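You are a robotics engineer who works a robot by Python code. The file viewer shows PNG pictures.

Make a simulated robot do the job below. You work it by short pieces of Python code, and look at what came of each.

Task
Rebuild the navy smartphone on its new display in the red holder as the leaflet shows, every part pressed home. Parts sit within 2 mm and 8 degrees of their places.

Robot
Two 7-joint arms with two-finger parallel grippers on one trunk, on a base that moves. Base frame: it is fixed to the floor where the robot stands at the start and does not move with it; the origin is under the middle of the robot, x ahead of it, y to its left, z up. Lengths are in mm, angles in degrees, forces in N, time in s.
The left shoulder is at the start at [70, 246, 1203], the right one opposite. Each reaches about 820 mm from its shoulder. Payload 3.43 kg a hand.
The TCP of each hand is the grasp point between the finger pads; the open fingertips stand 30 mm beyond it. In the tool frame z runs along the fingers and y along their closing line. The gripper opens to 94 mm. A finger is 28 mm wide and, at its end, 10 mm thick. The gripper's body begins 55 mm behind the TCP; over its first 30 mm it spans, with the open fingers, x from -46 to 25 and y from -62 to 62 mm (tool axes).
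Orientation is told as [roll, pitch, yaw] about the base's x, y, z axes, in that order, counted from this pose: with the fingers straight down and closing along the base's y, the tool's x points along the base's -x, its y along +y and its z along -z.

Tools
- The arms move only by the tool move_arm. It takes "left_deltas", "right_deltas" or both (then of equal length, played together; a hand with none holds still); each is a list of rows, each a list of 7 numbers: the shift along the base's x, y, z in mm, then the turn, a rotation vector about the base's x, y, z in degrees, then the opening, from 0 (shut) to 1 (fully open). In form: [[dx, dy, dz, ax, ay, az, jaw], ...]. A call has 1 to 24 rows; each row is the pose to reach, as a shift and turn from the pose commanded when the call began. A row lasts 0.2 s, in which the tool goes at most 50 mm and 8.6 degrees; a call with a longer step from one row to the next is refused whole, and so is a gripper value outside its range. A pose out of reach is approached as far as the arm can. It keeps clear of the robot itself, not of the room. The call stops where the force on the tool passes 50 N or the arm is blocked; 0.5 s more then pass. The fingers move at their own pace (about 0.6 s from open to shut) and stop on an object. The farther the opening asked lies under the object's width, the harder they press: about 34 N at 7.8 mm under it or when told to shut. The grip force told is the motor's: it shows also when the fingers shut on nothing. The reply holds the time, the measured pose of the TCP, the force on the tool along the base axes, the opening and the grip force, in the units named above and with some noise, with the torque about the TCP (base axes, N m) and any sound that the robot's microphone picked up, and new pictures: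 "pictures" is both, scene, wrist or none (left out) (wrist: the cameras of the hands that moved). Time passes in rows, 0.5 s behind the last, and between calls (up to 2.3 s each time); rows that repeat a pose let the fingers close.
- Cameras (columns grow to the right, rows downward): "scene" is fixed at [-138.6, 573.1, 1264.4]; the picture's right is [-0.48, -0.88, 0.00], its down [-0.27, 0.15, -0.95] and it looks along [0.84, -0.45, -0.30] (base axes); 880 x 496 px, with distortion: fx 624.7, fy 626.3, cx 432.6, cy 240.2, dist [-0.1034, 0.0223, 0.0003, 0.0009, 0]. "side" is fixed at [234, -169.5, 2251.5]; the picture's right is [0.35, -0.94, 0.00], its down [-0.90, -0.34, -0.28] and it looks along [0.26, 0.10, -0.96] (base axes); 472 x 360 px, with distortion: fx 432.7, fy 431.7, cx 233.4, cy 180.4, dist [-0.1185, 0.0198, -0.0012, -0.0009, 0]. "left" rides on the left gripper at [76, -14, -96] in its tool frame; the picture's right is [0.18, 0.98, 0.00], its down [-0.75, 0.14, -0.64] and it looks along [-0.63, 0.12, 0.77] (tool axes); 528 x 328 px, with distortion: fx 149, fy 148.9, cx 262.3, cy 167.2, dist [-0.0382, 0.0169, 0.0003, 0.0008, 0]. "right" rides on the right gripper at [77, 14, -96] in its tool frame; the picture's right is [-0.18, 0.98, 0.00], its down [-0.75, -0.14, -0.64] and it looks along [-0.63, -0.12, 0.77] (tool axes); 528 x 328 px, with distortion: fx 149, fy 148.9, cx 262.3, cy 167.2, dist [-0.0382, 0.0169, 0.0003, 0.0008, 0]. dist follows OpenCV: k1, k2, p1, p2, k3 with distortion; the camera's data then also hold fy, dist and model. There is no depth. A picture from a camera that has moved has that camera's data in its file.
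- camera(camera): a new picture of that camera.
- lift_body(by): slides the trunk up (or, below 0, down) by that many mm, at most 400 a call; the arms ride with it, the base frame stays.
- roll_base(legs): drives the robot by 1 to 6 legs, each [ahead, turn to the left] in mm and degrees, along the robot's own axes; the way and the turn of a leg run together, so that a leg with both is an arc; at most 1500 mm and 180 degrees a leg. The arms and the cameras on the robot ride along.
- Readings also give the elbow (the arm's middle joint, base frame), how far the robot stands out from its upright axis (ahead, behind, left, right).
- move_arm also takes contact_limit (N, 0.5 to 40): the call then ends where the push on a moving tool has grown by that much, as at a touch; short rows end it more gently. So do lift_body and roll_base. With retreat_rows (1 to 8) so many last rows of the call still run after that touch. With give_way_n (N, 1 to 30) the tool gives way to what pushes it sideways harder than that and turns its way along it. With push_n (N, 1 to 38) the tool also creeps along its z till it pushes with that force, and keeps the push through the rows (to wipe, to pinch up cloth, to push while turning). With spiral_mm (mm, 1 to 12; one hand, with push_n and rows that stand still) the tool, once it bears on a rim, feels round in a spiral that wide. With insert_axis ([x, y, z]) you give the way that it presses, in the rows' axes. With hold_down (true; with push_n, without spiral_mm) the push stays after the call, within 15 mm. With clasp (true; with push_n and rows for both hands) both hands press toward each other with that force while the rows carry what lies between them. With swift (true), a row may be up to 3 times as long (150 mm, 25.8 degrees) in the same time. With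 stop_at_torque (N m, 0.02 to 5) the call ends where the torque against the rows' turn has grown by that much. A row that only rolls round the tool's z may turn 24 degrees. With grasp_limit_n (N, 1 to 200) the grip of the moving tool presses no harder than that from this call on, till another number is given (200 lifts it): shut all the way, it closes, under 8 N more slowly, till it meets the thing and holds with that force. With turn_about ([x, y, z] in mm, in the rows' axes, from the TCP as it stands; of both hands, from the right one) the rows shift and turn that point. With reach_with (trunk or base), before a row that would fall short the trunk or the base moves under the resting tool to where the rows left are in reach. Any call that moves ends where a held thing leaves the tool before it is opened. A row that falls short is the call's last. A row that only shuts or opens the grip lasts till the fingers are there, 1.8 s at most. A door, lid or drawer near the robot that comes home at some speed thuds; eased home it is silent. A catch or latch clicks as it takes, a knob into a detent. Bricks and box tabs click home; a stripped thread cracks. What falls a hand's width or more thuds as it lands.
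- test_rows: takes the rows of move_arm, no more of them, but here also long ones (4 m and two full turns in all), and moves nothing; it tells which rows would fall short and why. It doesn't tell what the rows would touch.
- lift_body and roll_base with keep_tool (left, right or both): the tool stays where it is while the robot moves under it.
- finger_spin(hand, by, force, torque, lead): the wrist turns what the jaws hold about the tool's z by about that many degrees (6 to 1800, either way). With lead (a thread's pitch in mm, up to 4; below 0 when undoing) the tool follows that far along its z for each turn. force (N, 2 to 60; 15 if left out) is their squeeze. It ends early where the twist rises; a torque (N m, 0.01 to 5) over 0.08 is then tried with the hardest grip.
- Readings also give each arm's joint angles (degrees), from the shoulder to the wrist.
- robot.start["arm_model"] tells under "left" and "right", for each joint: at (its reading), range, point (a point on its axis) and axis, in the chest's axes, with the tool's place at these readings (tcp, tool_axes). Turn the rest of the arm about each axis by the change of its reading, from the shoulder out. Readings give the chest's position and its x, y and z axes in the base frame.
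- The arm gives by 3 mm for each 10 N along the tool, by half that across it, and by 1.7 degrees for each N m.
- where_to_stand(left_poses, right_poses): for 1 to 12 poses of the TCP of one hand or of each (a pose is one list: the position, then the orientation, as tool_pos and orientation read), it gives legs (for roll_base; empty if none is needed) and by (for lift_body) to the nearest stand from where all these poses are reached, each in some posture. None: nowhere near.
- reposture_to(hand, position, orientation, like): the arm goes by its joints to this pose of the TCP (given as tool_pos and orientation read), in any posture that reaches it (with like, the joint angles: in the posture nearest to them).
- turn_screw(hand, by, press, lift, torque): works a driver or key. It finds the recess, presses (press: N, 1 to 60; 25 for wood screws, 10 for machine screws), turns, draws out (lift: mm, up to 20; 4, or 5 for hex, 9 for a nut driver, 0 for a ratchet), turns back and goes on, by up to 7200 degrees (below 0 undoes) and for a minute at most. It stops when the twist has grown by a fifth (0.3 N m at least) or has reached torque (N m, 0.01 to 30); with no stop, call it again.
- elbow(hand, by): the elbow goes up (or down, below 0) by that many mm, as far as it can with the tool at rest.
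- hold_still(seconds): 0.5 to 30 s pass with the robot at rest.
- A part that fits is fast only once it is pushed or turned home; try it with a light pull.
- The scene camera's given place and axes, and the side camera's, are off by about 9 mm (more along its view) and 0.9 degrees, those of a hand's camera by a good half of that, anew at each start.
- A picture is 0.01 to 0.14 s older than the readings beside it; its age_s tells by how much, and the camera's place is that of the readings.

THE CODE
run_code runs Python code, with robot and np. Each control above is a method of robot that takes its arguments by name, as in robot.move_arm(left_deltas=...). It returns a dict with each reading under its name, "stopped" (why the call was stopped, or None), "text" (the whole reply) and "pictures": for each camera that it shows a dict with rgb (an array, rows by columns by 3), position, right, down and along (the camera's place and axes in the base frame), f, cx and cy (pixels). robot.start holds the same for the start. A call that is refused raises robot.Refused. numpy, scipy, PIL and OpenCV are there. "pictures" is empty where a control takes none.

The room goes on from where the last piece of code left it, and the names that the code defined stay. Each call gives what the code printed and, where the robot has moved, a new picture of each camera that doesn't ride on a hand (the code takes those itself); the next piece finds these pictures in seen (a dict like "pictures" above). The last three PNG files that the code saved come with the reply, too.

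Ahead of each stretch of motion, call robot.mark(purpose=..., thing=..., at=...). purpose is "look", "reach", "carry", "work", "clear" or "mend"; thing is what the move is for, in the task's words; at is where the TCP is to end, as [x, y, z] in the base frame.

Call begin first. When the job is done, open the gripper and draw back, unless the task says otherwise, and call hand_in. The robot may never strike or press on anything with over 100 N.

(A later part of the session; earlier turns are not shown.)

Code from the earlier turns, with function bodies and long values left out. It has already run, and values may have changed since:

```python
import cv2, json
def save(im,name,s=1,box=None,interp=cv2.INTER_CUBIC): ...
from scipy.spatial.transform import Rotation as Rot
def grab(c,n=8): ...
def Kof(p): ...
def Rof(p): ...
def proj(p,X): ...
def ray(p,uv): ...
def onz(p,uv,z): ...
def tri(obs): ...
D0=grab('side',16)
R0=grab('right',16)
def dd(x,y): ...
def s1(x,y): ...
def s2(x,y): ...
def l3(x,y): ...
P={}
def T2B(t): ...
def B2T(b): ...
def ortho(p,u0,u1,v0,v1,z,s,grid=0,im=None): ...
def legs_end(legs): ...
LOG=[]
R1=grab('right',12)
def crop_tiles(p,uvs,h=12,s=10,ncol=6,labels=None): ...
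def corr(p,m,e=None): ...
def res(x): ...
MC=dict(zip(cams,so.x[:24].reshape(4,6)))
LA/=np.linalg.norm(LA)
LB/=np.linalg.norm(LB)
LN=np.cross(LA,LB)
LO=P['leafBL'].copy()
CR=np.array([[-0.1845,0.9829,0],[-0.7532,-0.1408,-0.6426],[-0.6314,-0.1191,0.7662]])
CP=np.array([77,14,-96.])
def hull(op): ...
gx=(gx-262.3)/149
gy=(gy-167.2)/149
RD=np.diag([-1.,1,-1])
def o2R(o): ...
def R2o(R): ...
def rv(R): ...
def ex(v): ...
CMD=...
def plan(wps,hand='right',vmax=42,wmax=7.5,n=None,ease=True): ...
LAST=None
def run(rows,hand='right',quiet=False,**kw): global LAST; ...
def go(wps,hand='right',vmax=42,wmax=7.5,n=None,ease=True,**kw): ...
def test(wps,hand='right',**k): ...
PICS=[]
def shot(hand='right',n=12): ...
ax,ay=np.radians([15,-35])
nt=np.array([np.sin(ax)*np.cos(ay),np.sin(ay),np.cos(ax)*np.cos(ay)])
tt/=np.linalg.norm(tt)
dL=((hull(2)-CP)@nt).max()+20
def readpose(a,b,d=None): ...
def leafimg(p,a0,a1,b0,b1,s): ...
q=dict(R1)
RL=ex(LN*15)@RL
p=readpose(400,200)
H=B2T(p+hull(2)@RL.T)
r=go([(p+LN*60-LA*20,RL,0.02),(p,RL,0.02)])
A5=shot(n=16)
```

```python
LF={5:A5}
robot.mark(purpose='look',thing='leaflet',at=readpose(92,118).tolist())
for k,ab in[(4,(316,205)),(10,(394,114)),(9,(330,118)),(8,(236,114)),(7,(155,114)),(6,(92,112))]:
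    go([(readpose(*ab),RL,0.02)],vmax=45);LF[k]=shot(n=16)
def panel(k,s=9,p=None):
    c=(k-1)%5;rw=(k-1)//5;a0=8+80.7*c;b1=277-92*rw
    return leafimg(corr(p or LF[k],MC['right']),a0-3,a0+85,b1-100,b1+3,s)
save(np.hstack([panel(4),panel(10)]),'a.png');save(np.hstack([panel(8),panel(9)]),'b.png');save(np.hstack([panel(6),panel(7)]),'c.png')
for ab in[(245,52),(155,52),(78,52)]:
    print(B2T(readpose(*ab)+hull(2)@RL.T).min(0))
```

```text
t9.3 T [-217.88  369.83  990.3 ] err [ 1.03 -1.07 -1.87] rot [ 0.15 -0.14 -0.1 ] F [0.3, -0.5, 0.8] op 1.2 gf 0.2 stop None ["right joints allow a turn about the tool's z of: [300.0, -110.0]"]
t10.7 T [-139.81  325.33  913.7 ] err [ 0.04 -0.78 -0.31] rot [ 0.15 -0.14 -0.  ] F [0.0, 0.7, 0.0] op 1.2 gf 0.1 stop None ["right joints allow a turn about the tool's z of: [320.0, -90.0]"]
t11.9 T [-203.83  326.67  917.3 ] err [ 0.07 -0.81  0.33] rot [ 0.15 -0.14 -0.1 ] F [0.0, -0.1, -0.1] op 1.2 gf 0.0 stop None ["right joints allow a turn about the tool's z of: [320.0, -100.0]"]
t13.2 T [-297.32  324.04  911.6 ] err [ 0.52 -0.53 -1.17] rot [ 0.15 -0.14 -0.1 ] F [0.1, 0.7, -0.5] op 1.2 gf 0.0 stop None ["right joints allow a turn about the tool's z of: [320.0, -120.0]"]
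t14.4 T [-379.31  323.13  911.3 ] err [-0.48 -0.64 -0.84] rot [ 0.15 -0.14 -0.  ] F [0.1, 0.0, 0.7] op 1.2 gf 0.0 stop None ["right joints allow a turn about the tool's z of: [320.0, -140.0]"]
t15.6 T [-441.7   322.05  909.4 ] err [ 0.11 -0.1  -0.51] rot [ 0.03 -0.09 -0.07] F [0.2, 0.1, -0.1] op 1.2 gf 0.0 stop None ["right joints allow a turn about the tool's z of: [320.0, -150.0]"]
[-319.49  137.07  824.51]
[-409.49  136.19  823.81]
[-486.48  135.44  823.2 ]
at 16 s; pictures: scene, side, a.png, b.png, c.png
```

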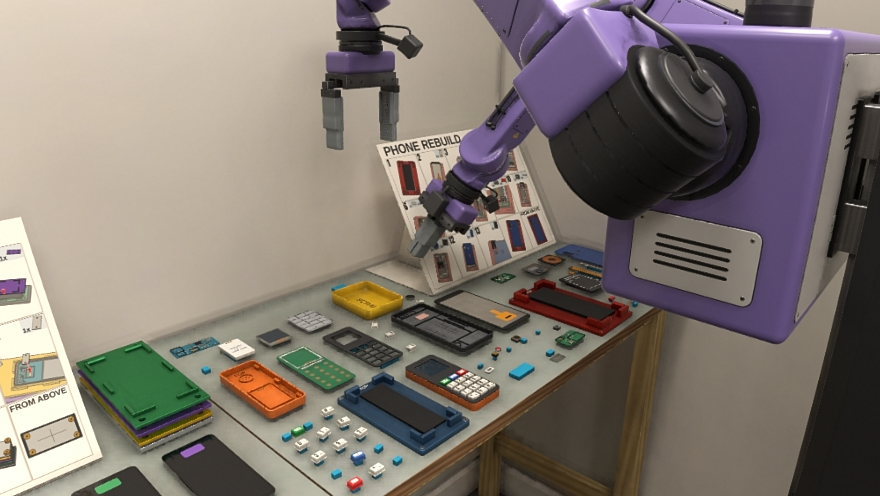

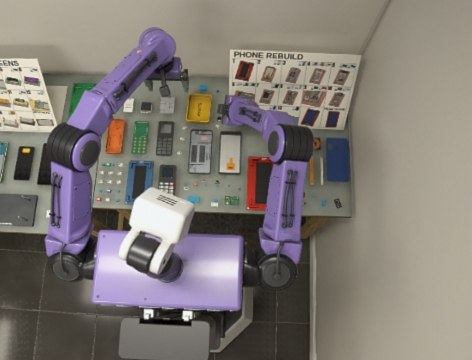

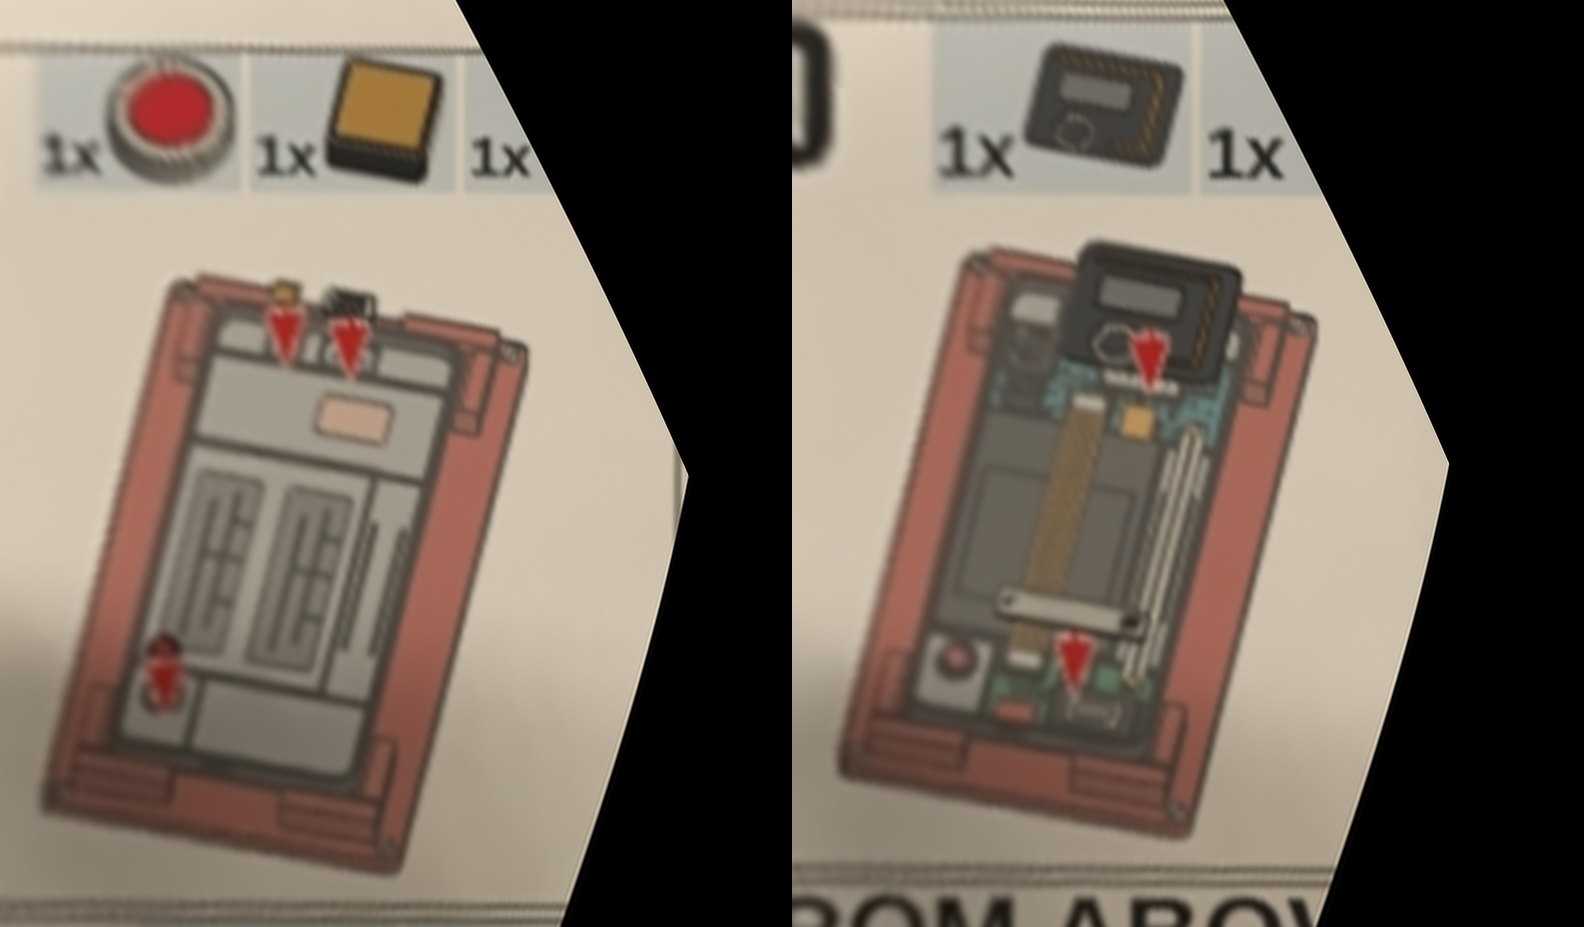

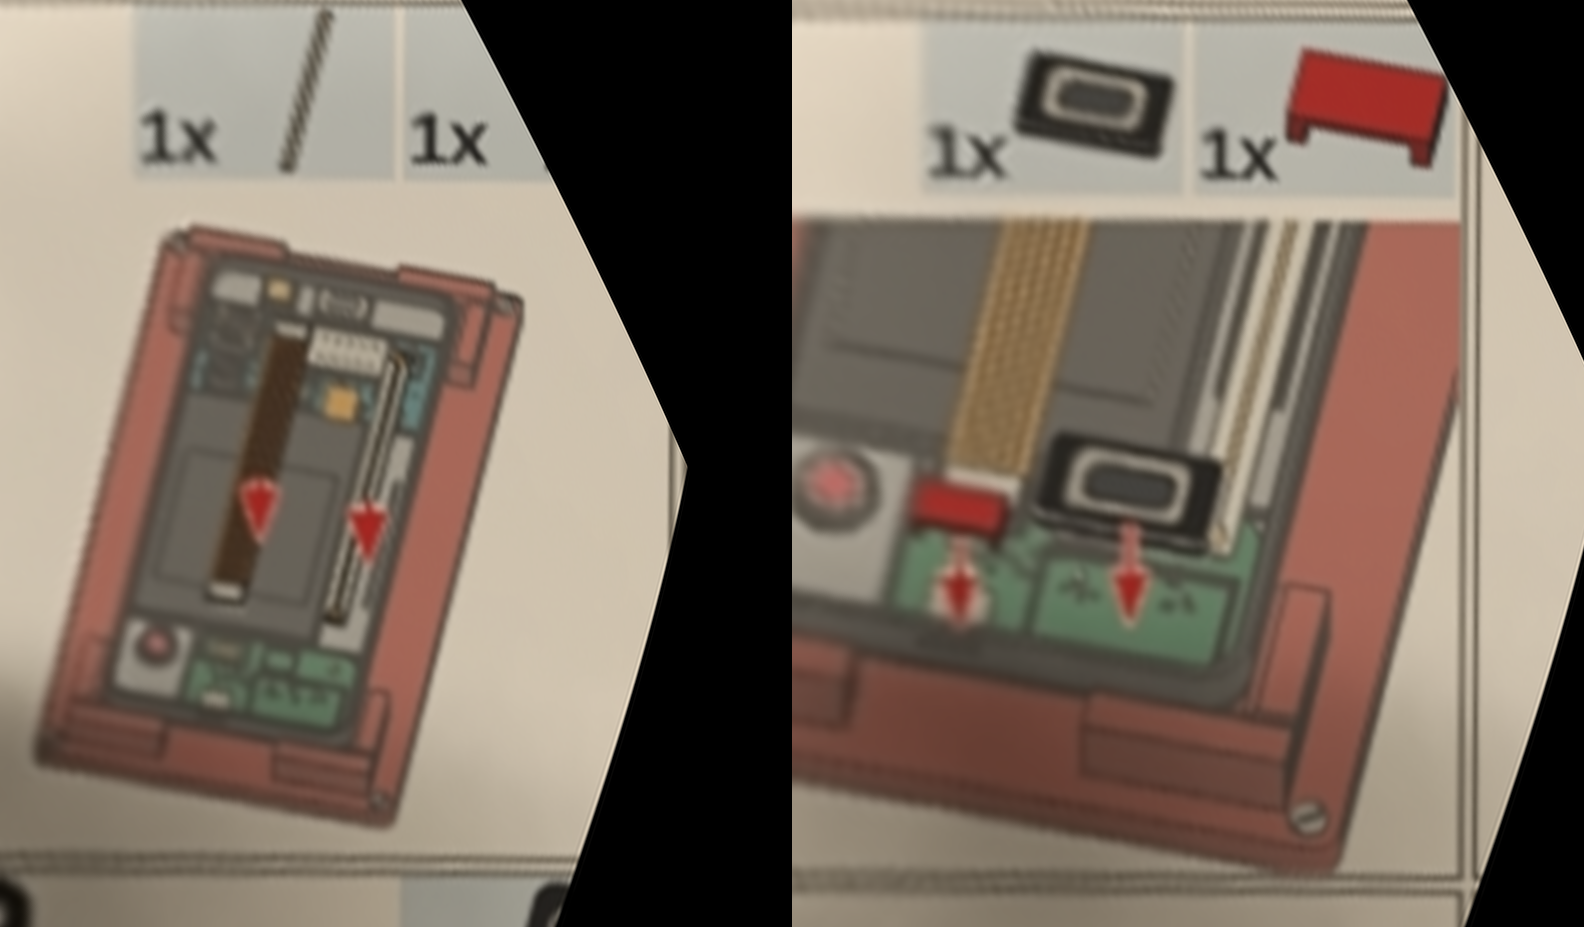

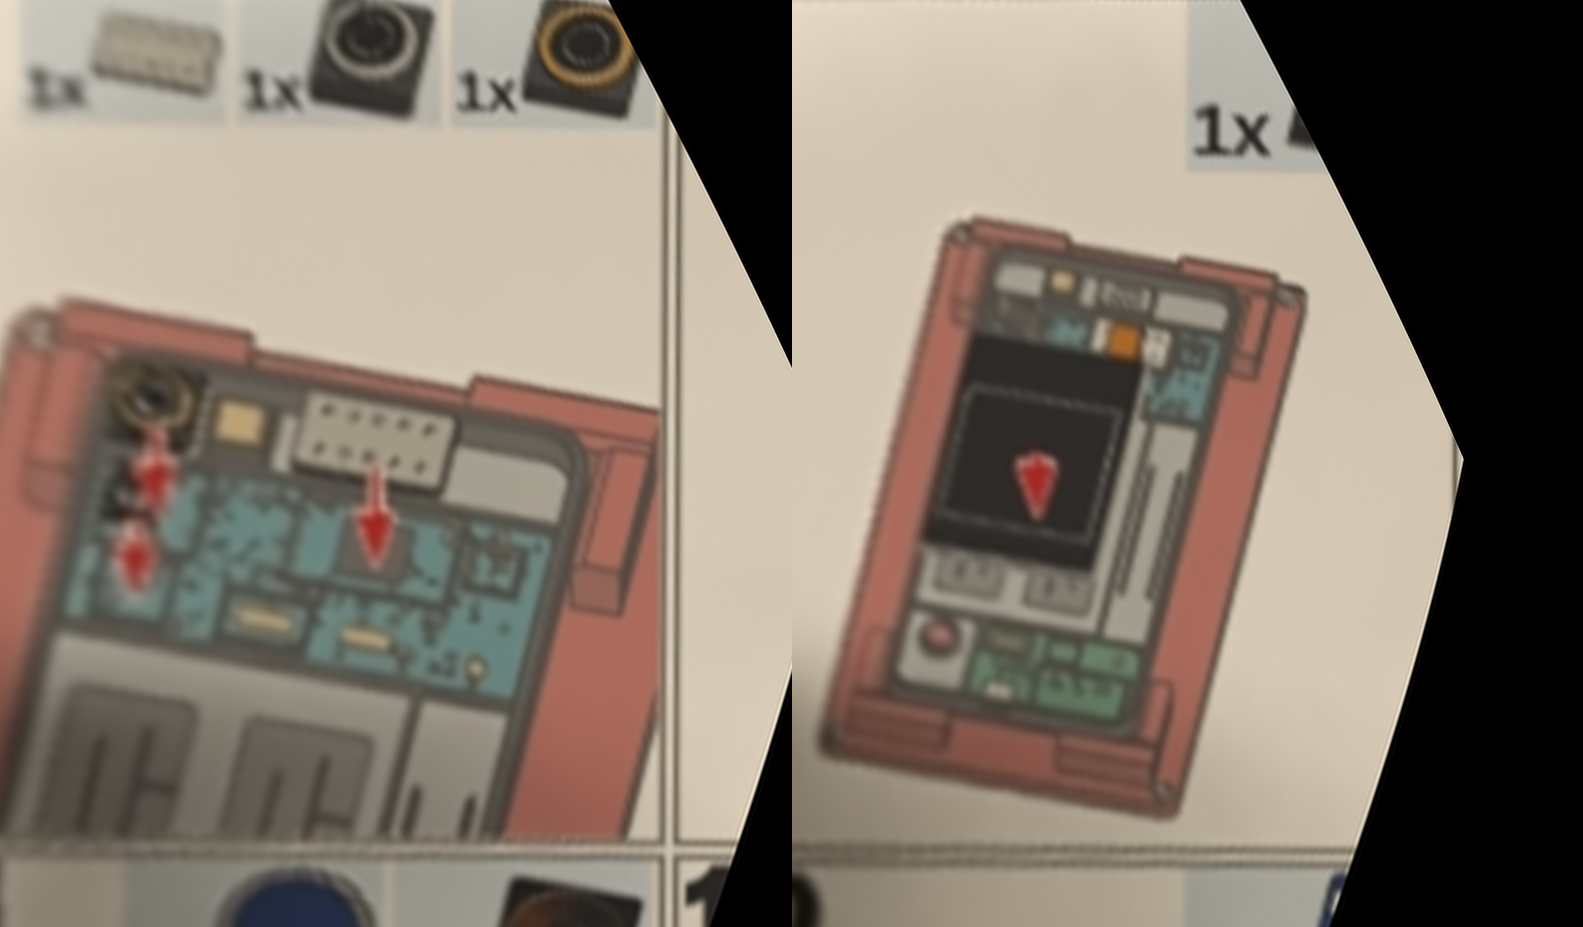

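```python
robot.mark(purpose='look',thing='leaflet',at=readpose(238,46).tolist())
for k,ab in[(11,(76,50)),(12,(156,46)),(13,(240,46))]:
    go([(readpose(*ab),RL,0.02)],vmax=45);LF[k]=shot(n=16)
save(np.hstack([panel(11),panel(12)]),'a.png');save(np.hstack([panel(13),panel(3,p=LF[4])]),'b.png');save(LF[12]['rgb'],'c.png',3)
```

```text
t16.7 T [-457.84  290.5   855.6 ] err [-0.76 -0.46 -0.52] rot [ 0.06 -0.18 -0.1 ] F [0.2, -0.2, 0.1] op 1.2 gf 0.0 stop None ["right joints allow a turn about the tool's z of: [360.0, -170.0]"]
t17.9 T [-377.6   289.24  853.5 ] err [-0.56 -0.5   0.22] rot [ 0.06 -0.18 -0.1 ] F [0.3, 0.4, -0.2] op 1.2 gf 0.1 stop None ["right joints allow a turn about the tool's z of: [360.0, -160.0]"]
t19.0 T [-292.79  289.44  853.2 ] err [ 0.26 -1.12 -0.74] rot [ 0.06 -0.18 -0.1 ] F [0.4, -0.9, 0.9] op 1.2 gf 0.0 stop None ["right joints allow a turn about the tool's z of: [340.0, -130.0]"]
at 19 s; pictures: scene, side, a.png, b.png, c.png
```

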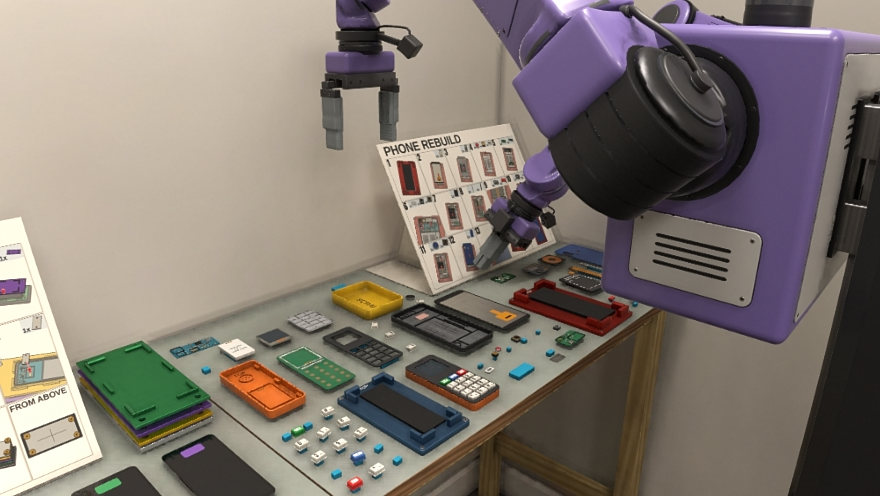

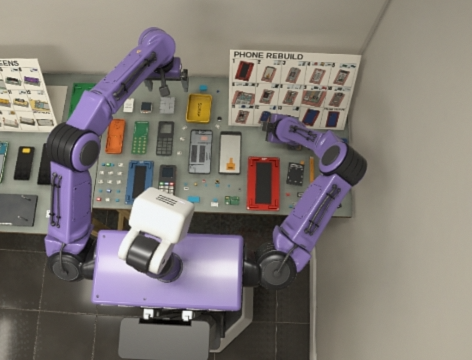

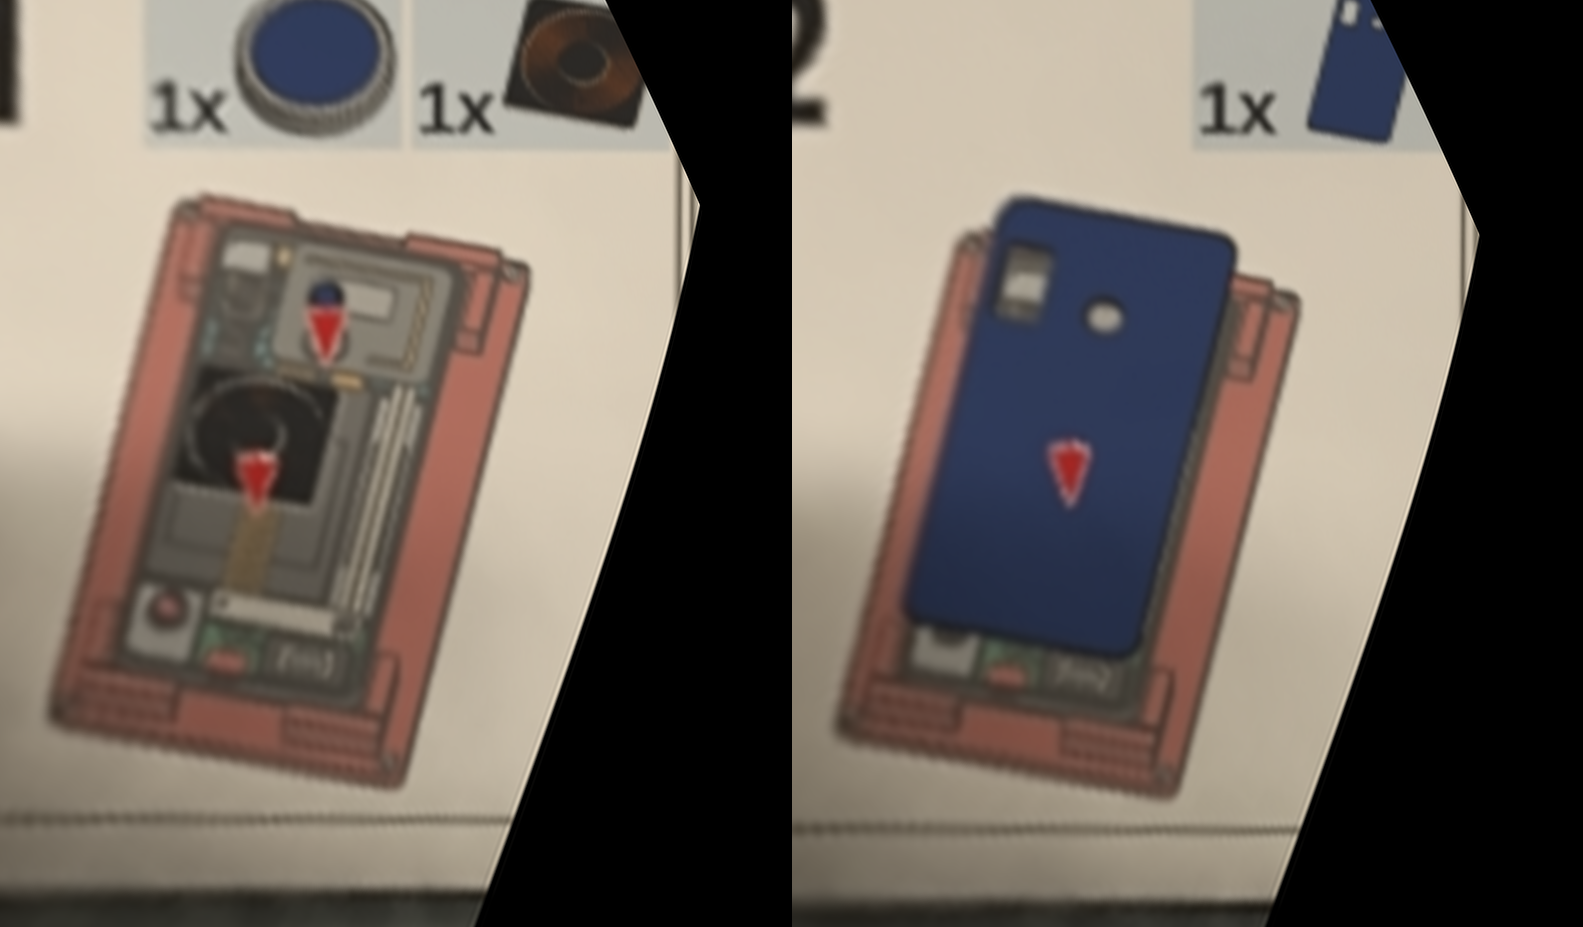

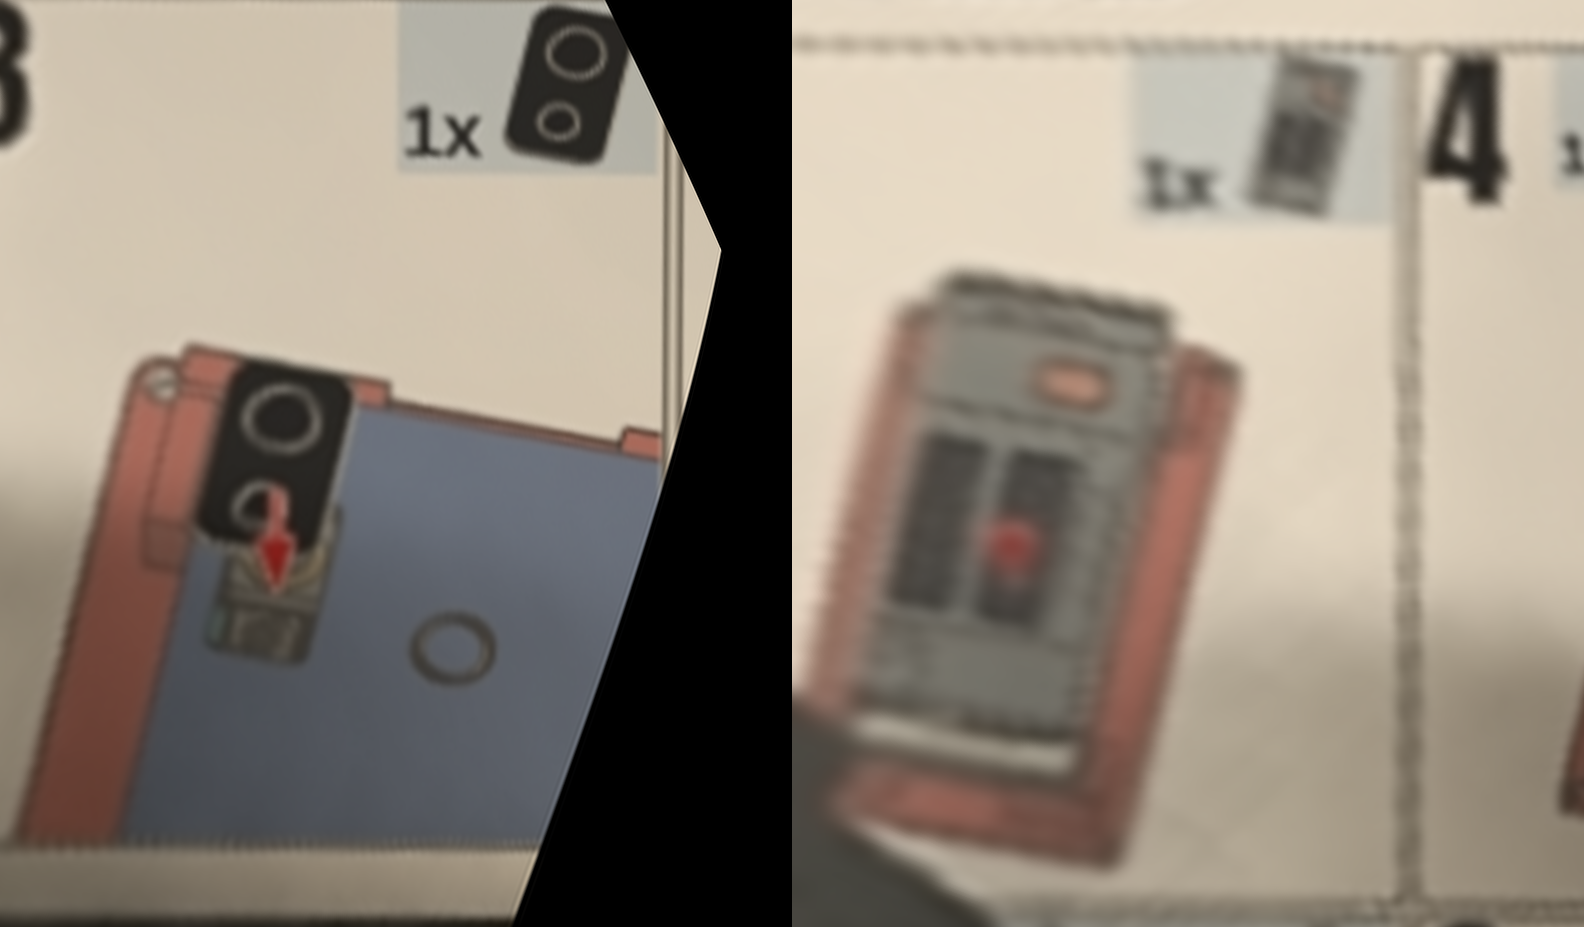

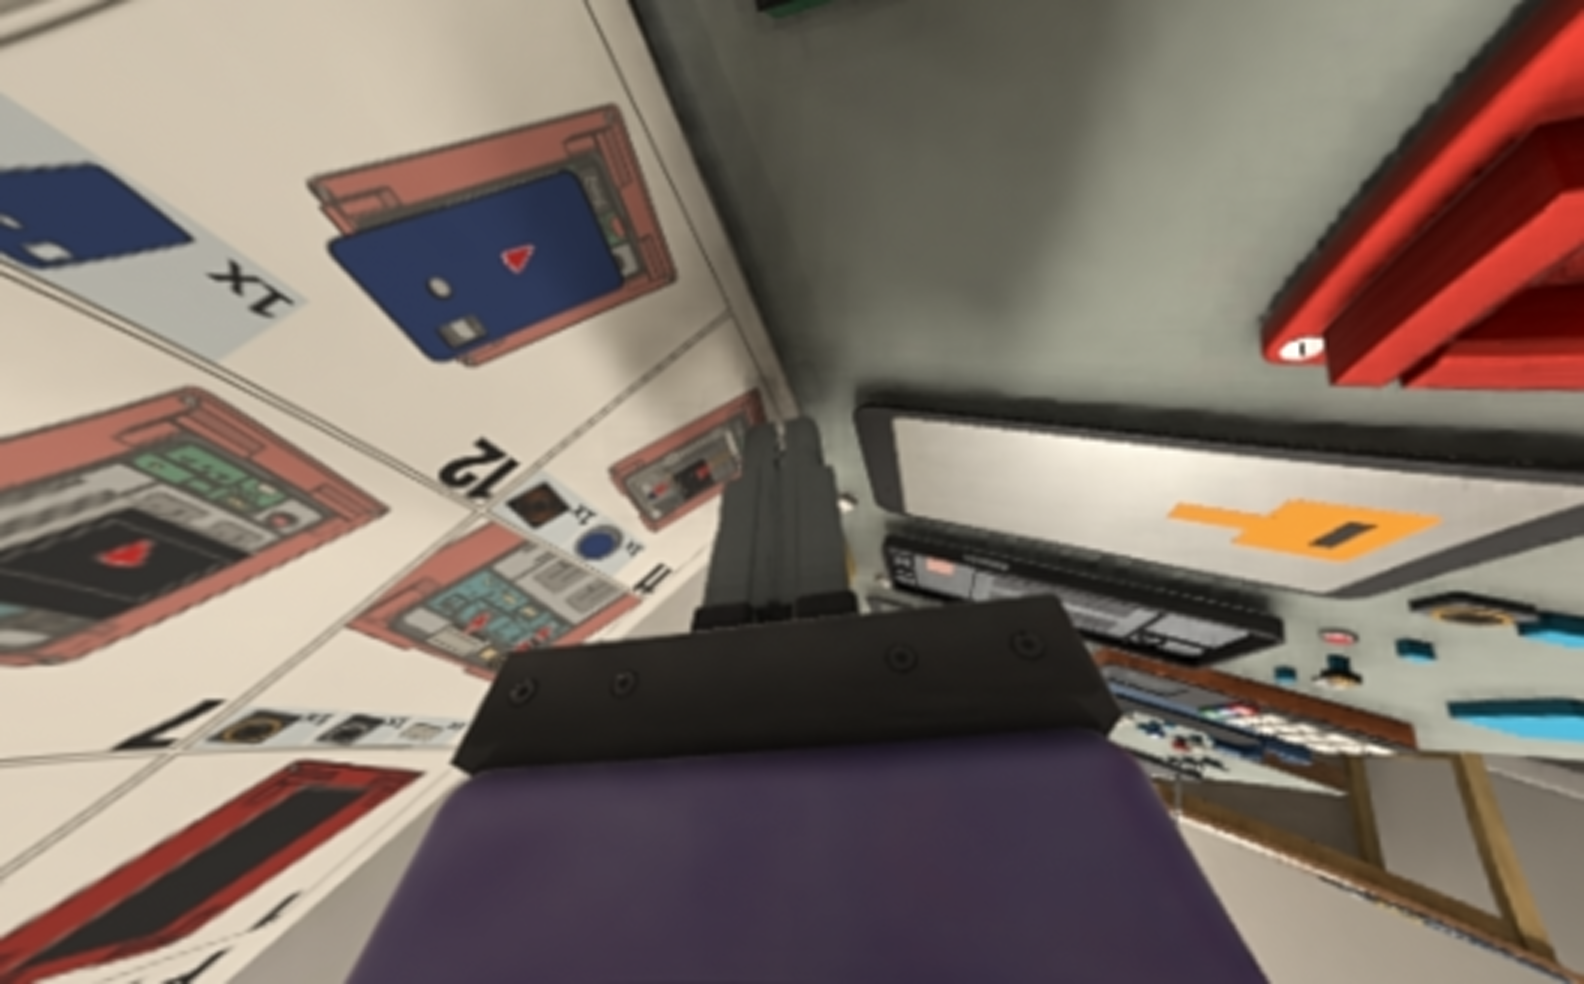

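```python
for p in PICS:
    Rc=Rof(p); 
    print(p['id'],B2T(p['position']-p['cR']@CP)-B2T(p['cp']),B2T(p['mp'])-B2T(p['cp']),rv(Rc.T@CR@p['cR'].T),rv(p['mR']@p['cR'].T),p['age_s'])
save(LF[13]['rgb'],'a.png',3);save(LF[11]['rgb'],'b.png',3);save(LF[10]['rgb'],'c.png',3)
```

```text
0 [-0.61 -0.03 -1.44] [-0.74  1.42  0.  ] [ 0.04 -0.06 -0.02] [ 0.15 -0.14 -0.  ] 0.031
1 [ 0.43 -1.23 -1.41] [ 1.03 -1.07 -1.87] [-0.14 -0.14 -0.25] [ 0.15 -0.14 -0.1 ] 0.046
2 [ 0.04 -0.72 -1.46] [ 0.04 -0.78 -0.31] [ 0.03 -0.18 -0.11] [ 0.15 -0.14 -0.  ] 0.043
3 [ 1.09 -2.76 -0.12] [ 0.07 -0.81  0.33] [ 0.   -0.1  -0.18] [ 0.15 -0.14 -0.1 ] 0.041
4 [-0.19 -2.65 -1.12] [ 0.52 -0.53 -1.17] [ 0.06 -0.15 -0.18] [ 0.15 -0.14 -0.1 ] 0.039
5 [-1.39 -1.44 -0.58] [-0.48 -0.64 -0.84] [ 0.02 -0.13 -0.06] [ 0.15 -0.14 -0.  ] 0.053
6 [-0.52 -0.99 -0.36] [ 0.11 -0.1  -0.51] [ 0.05 -0.13 -0.09] [ 0.03 -0.09 -0.07] 0.034
7 [ 0.12 -0.26 -1.07] [-0.76 -0.46 -0.52] [ 0.04 -0.28 -0.03] [ 0.06 -0.18 -0.1 ] 0.049
8 [-0.75 -1.32  0.37] [-0.56 -0.5   0.22] [-0.02 -0.12 -0.09] [ 0.06 -0.18 -0.1 ] 0.03
9 [-0.12 -1.25 -1.49] [ 0.26 -1.12 -0.74] [ 0.06 -0.13 -0.07] [ 0.06 -0.18 -0.1 ] 0.028
at 19 s; pictures: a.png, b.png, c.png
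```

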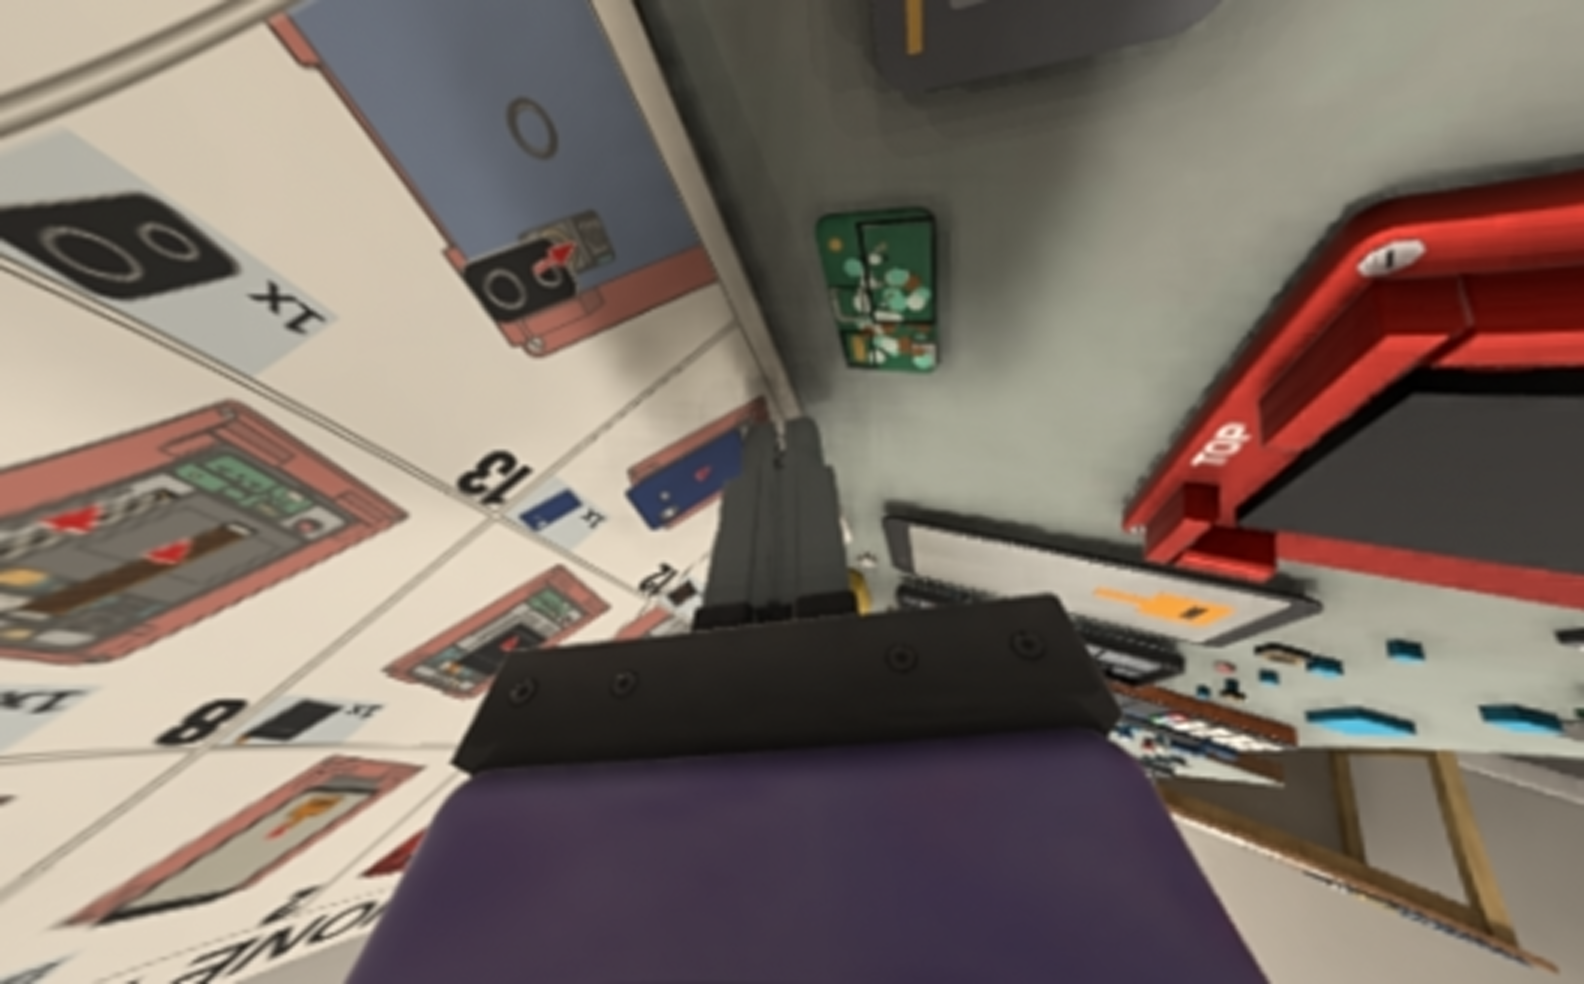

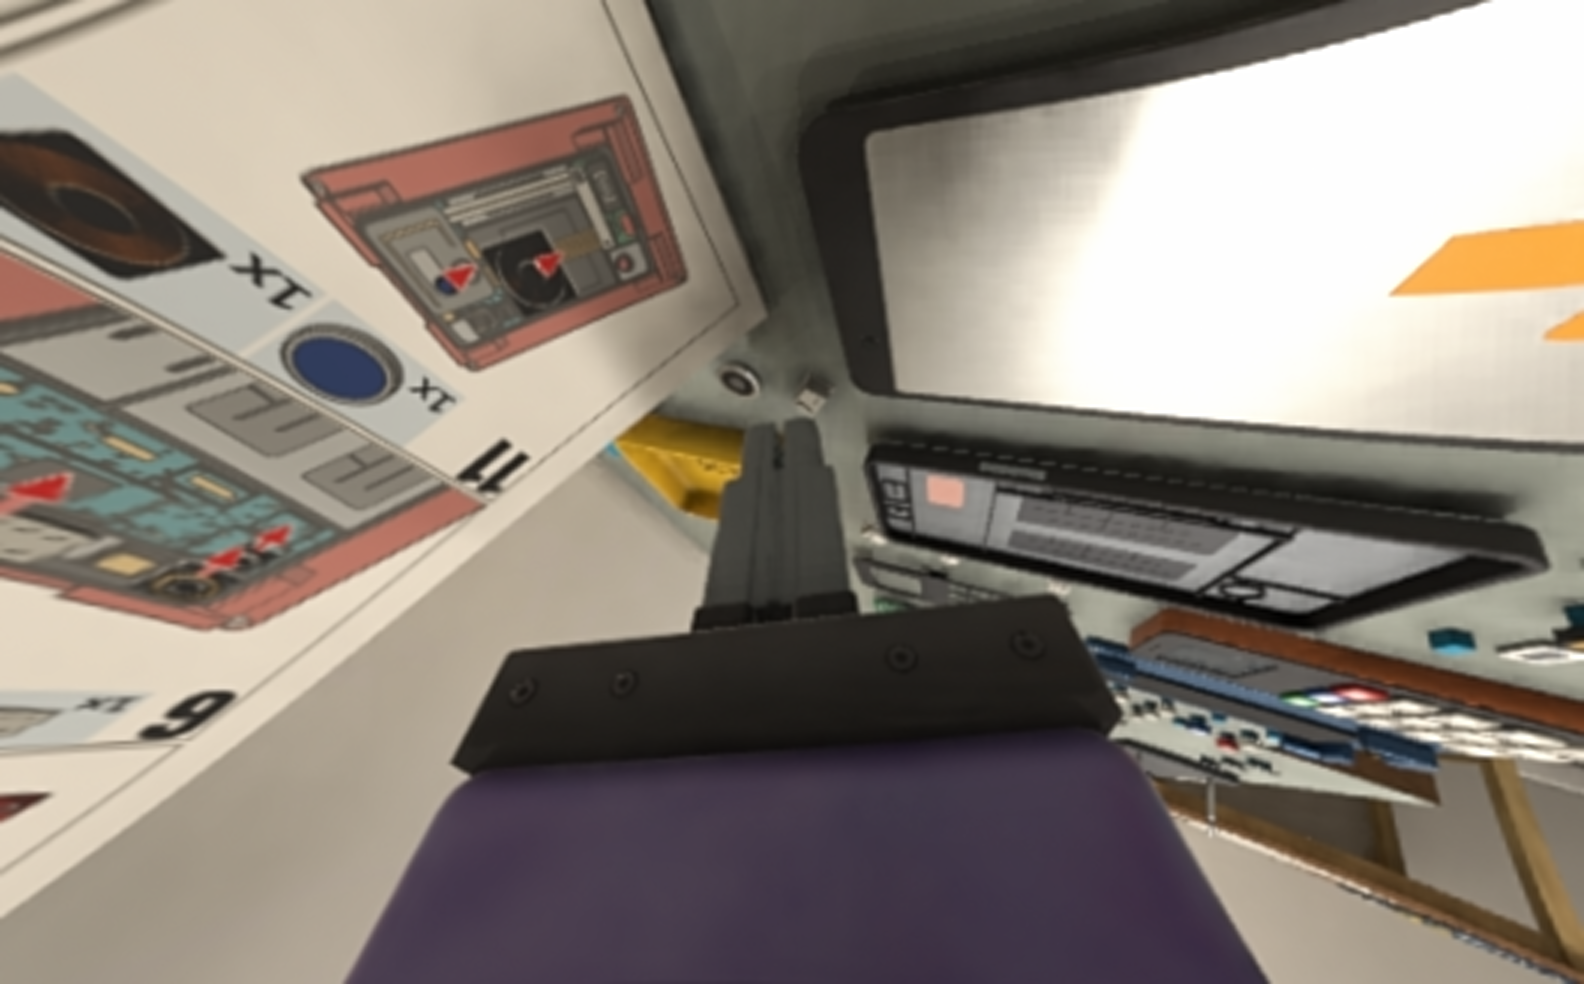

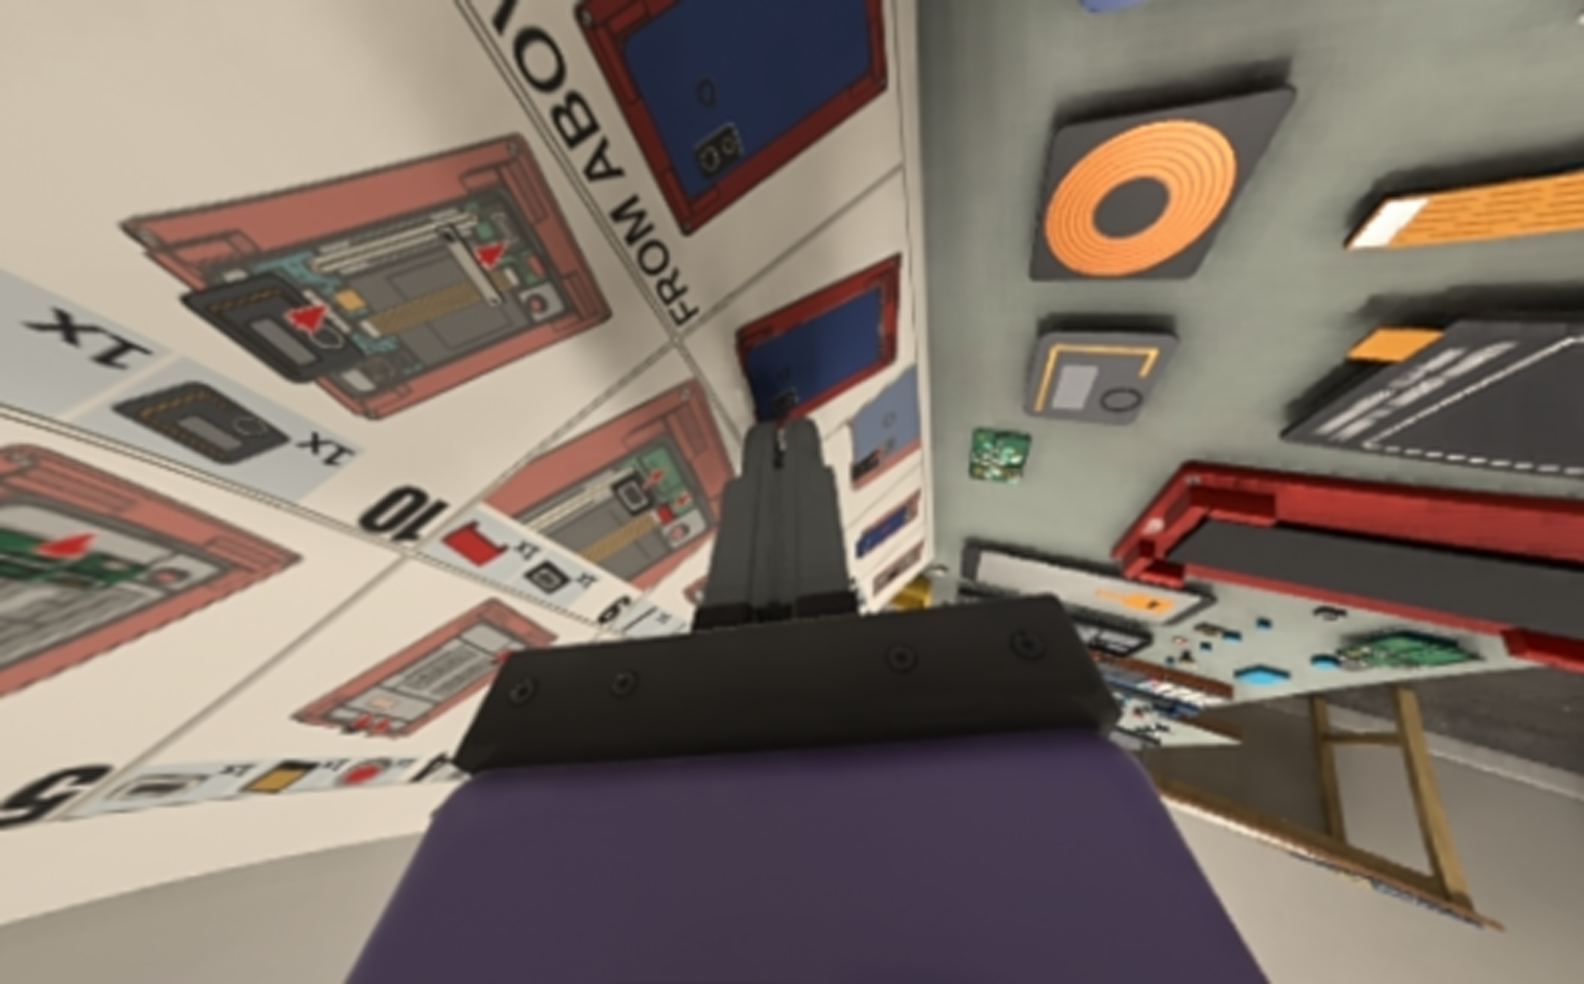

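```python
def zoom(im,box,s,gam=1.0,gain=1.0,ticks=5,pts=None,lines=None):
    x0,y0,x1,y1=box
    M=np.array([[1/s,0,x0+.5/s],[0,1/s,y0+.5/s]])
    t=cv2.warpAffine(im.astype(np.float32),M,(int((x1-x0)*s),int((y1-y0)*s)),flags=cv2.INTER_LANCZOS4|cv2.WARP_INVERSE_MAP)
    t=(255*np.clip(t/255*gain,0,1)**gam).astype(np.uint8).copy()
    if ticks:
        for x in range(int(np.ceil(x0/ticks)*ticks),int(x1),ticks):
            X=int((x-x0)*s);cv2.line(t,(X,0),(X,6),(255,255,0),1)
            if x%(2*ticks)==0: cv2.putText(t,str(x),(X-12,18),0,.4,(255,255,0),1)
        for y in range(int(np.ceil(y0/ticks)*ticks),int(y1),ticks):
            Y=int((y-y0)*s);cv2.line(t,(0,Y),(6,Y),(255,255,0),1)
            if y%(2*ticks)==0: cv2.putText(t,str(y),(8,Y+4),0,.4,(255,255,0),1)
    f=lambda q:np.round(((np.asarray(q)-[x0,y0])*s-.5)*16).astype(np.int32)
    for q in (pts if pts is not None else []): cv2.circle(t,tuple(int(a) for a in f(q)),32,(0,255,0),-1,cv2.LINE_AA,4)
    for l in (lines or []): cv2.polylines(t,[f(l)],False,(0,255,0),1,cv2.LINE_AA,4)
    return t
TC=dict(R1);TC['position']=CP.copy();TC['right'],TC['down'],TC['along']=CR
def fbox(op,sg,w=28,th=10):
    return np.array([[w/2,sg*op/2,0],[w/2,sg*op/2,30],[-w/2,sg*op/2,30],[-w/2,sg*op/2,0],[w/2,sg*op/2,0],[w/2,sg*(op/2+th),0],[w/2,sg*(op/2+th),30],[w/2,sg*op/2,30]])
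save(np.hstack([zoom(R0['rgb'],(160,125,240,225),10,.7,1.3,lines=[proj(TC,fbox(94,-1))]),zoom(R0['rgb'],(295,120,375,220),10,.7,1.3,lines=[proj(TC,fbox(94,1))])]),'a.png')
av=np.mean([p['rgb'] for p in PICS],0)
save(np.hstack([zoom(av,(225,125,295,215),11,.7,1.5),zoom(av,(225,125,295,215),11,.7,1.5,lines=[proj(TC,fbox(1.2,1)),proj(TC,fbox(1.2,-1))])]),'b.png')
sc=grab('scene',8)
save(zoom(sc['rgb'],(305,50,425,160),10,.8,1.2),'c.png')
```

```text
at 19 s; pictures: a.png, b.png, c.png
```

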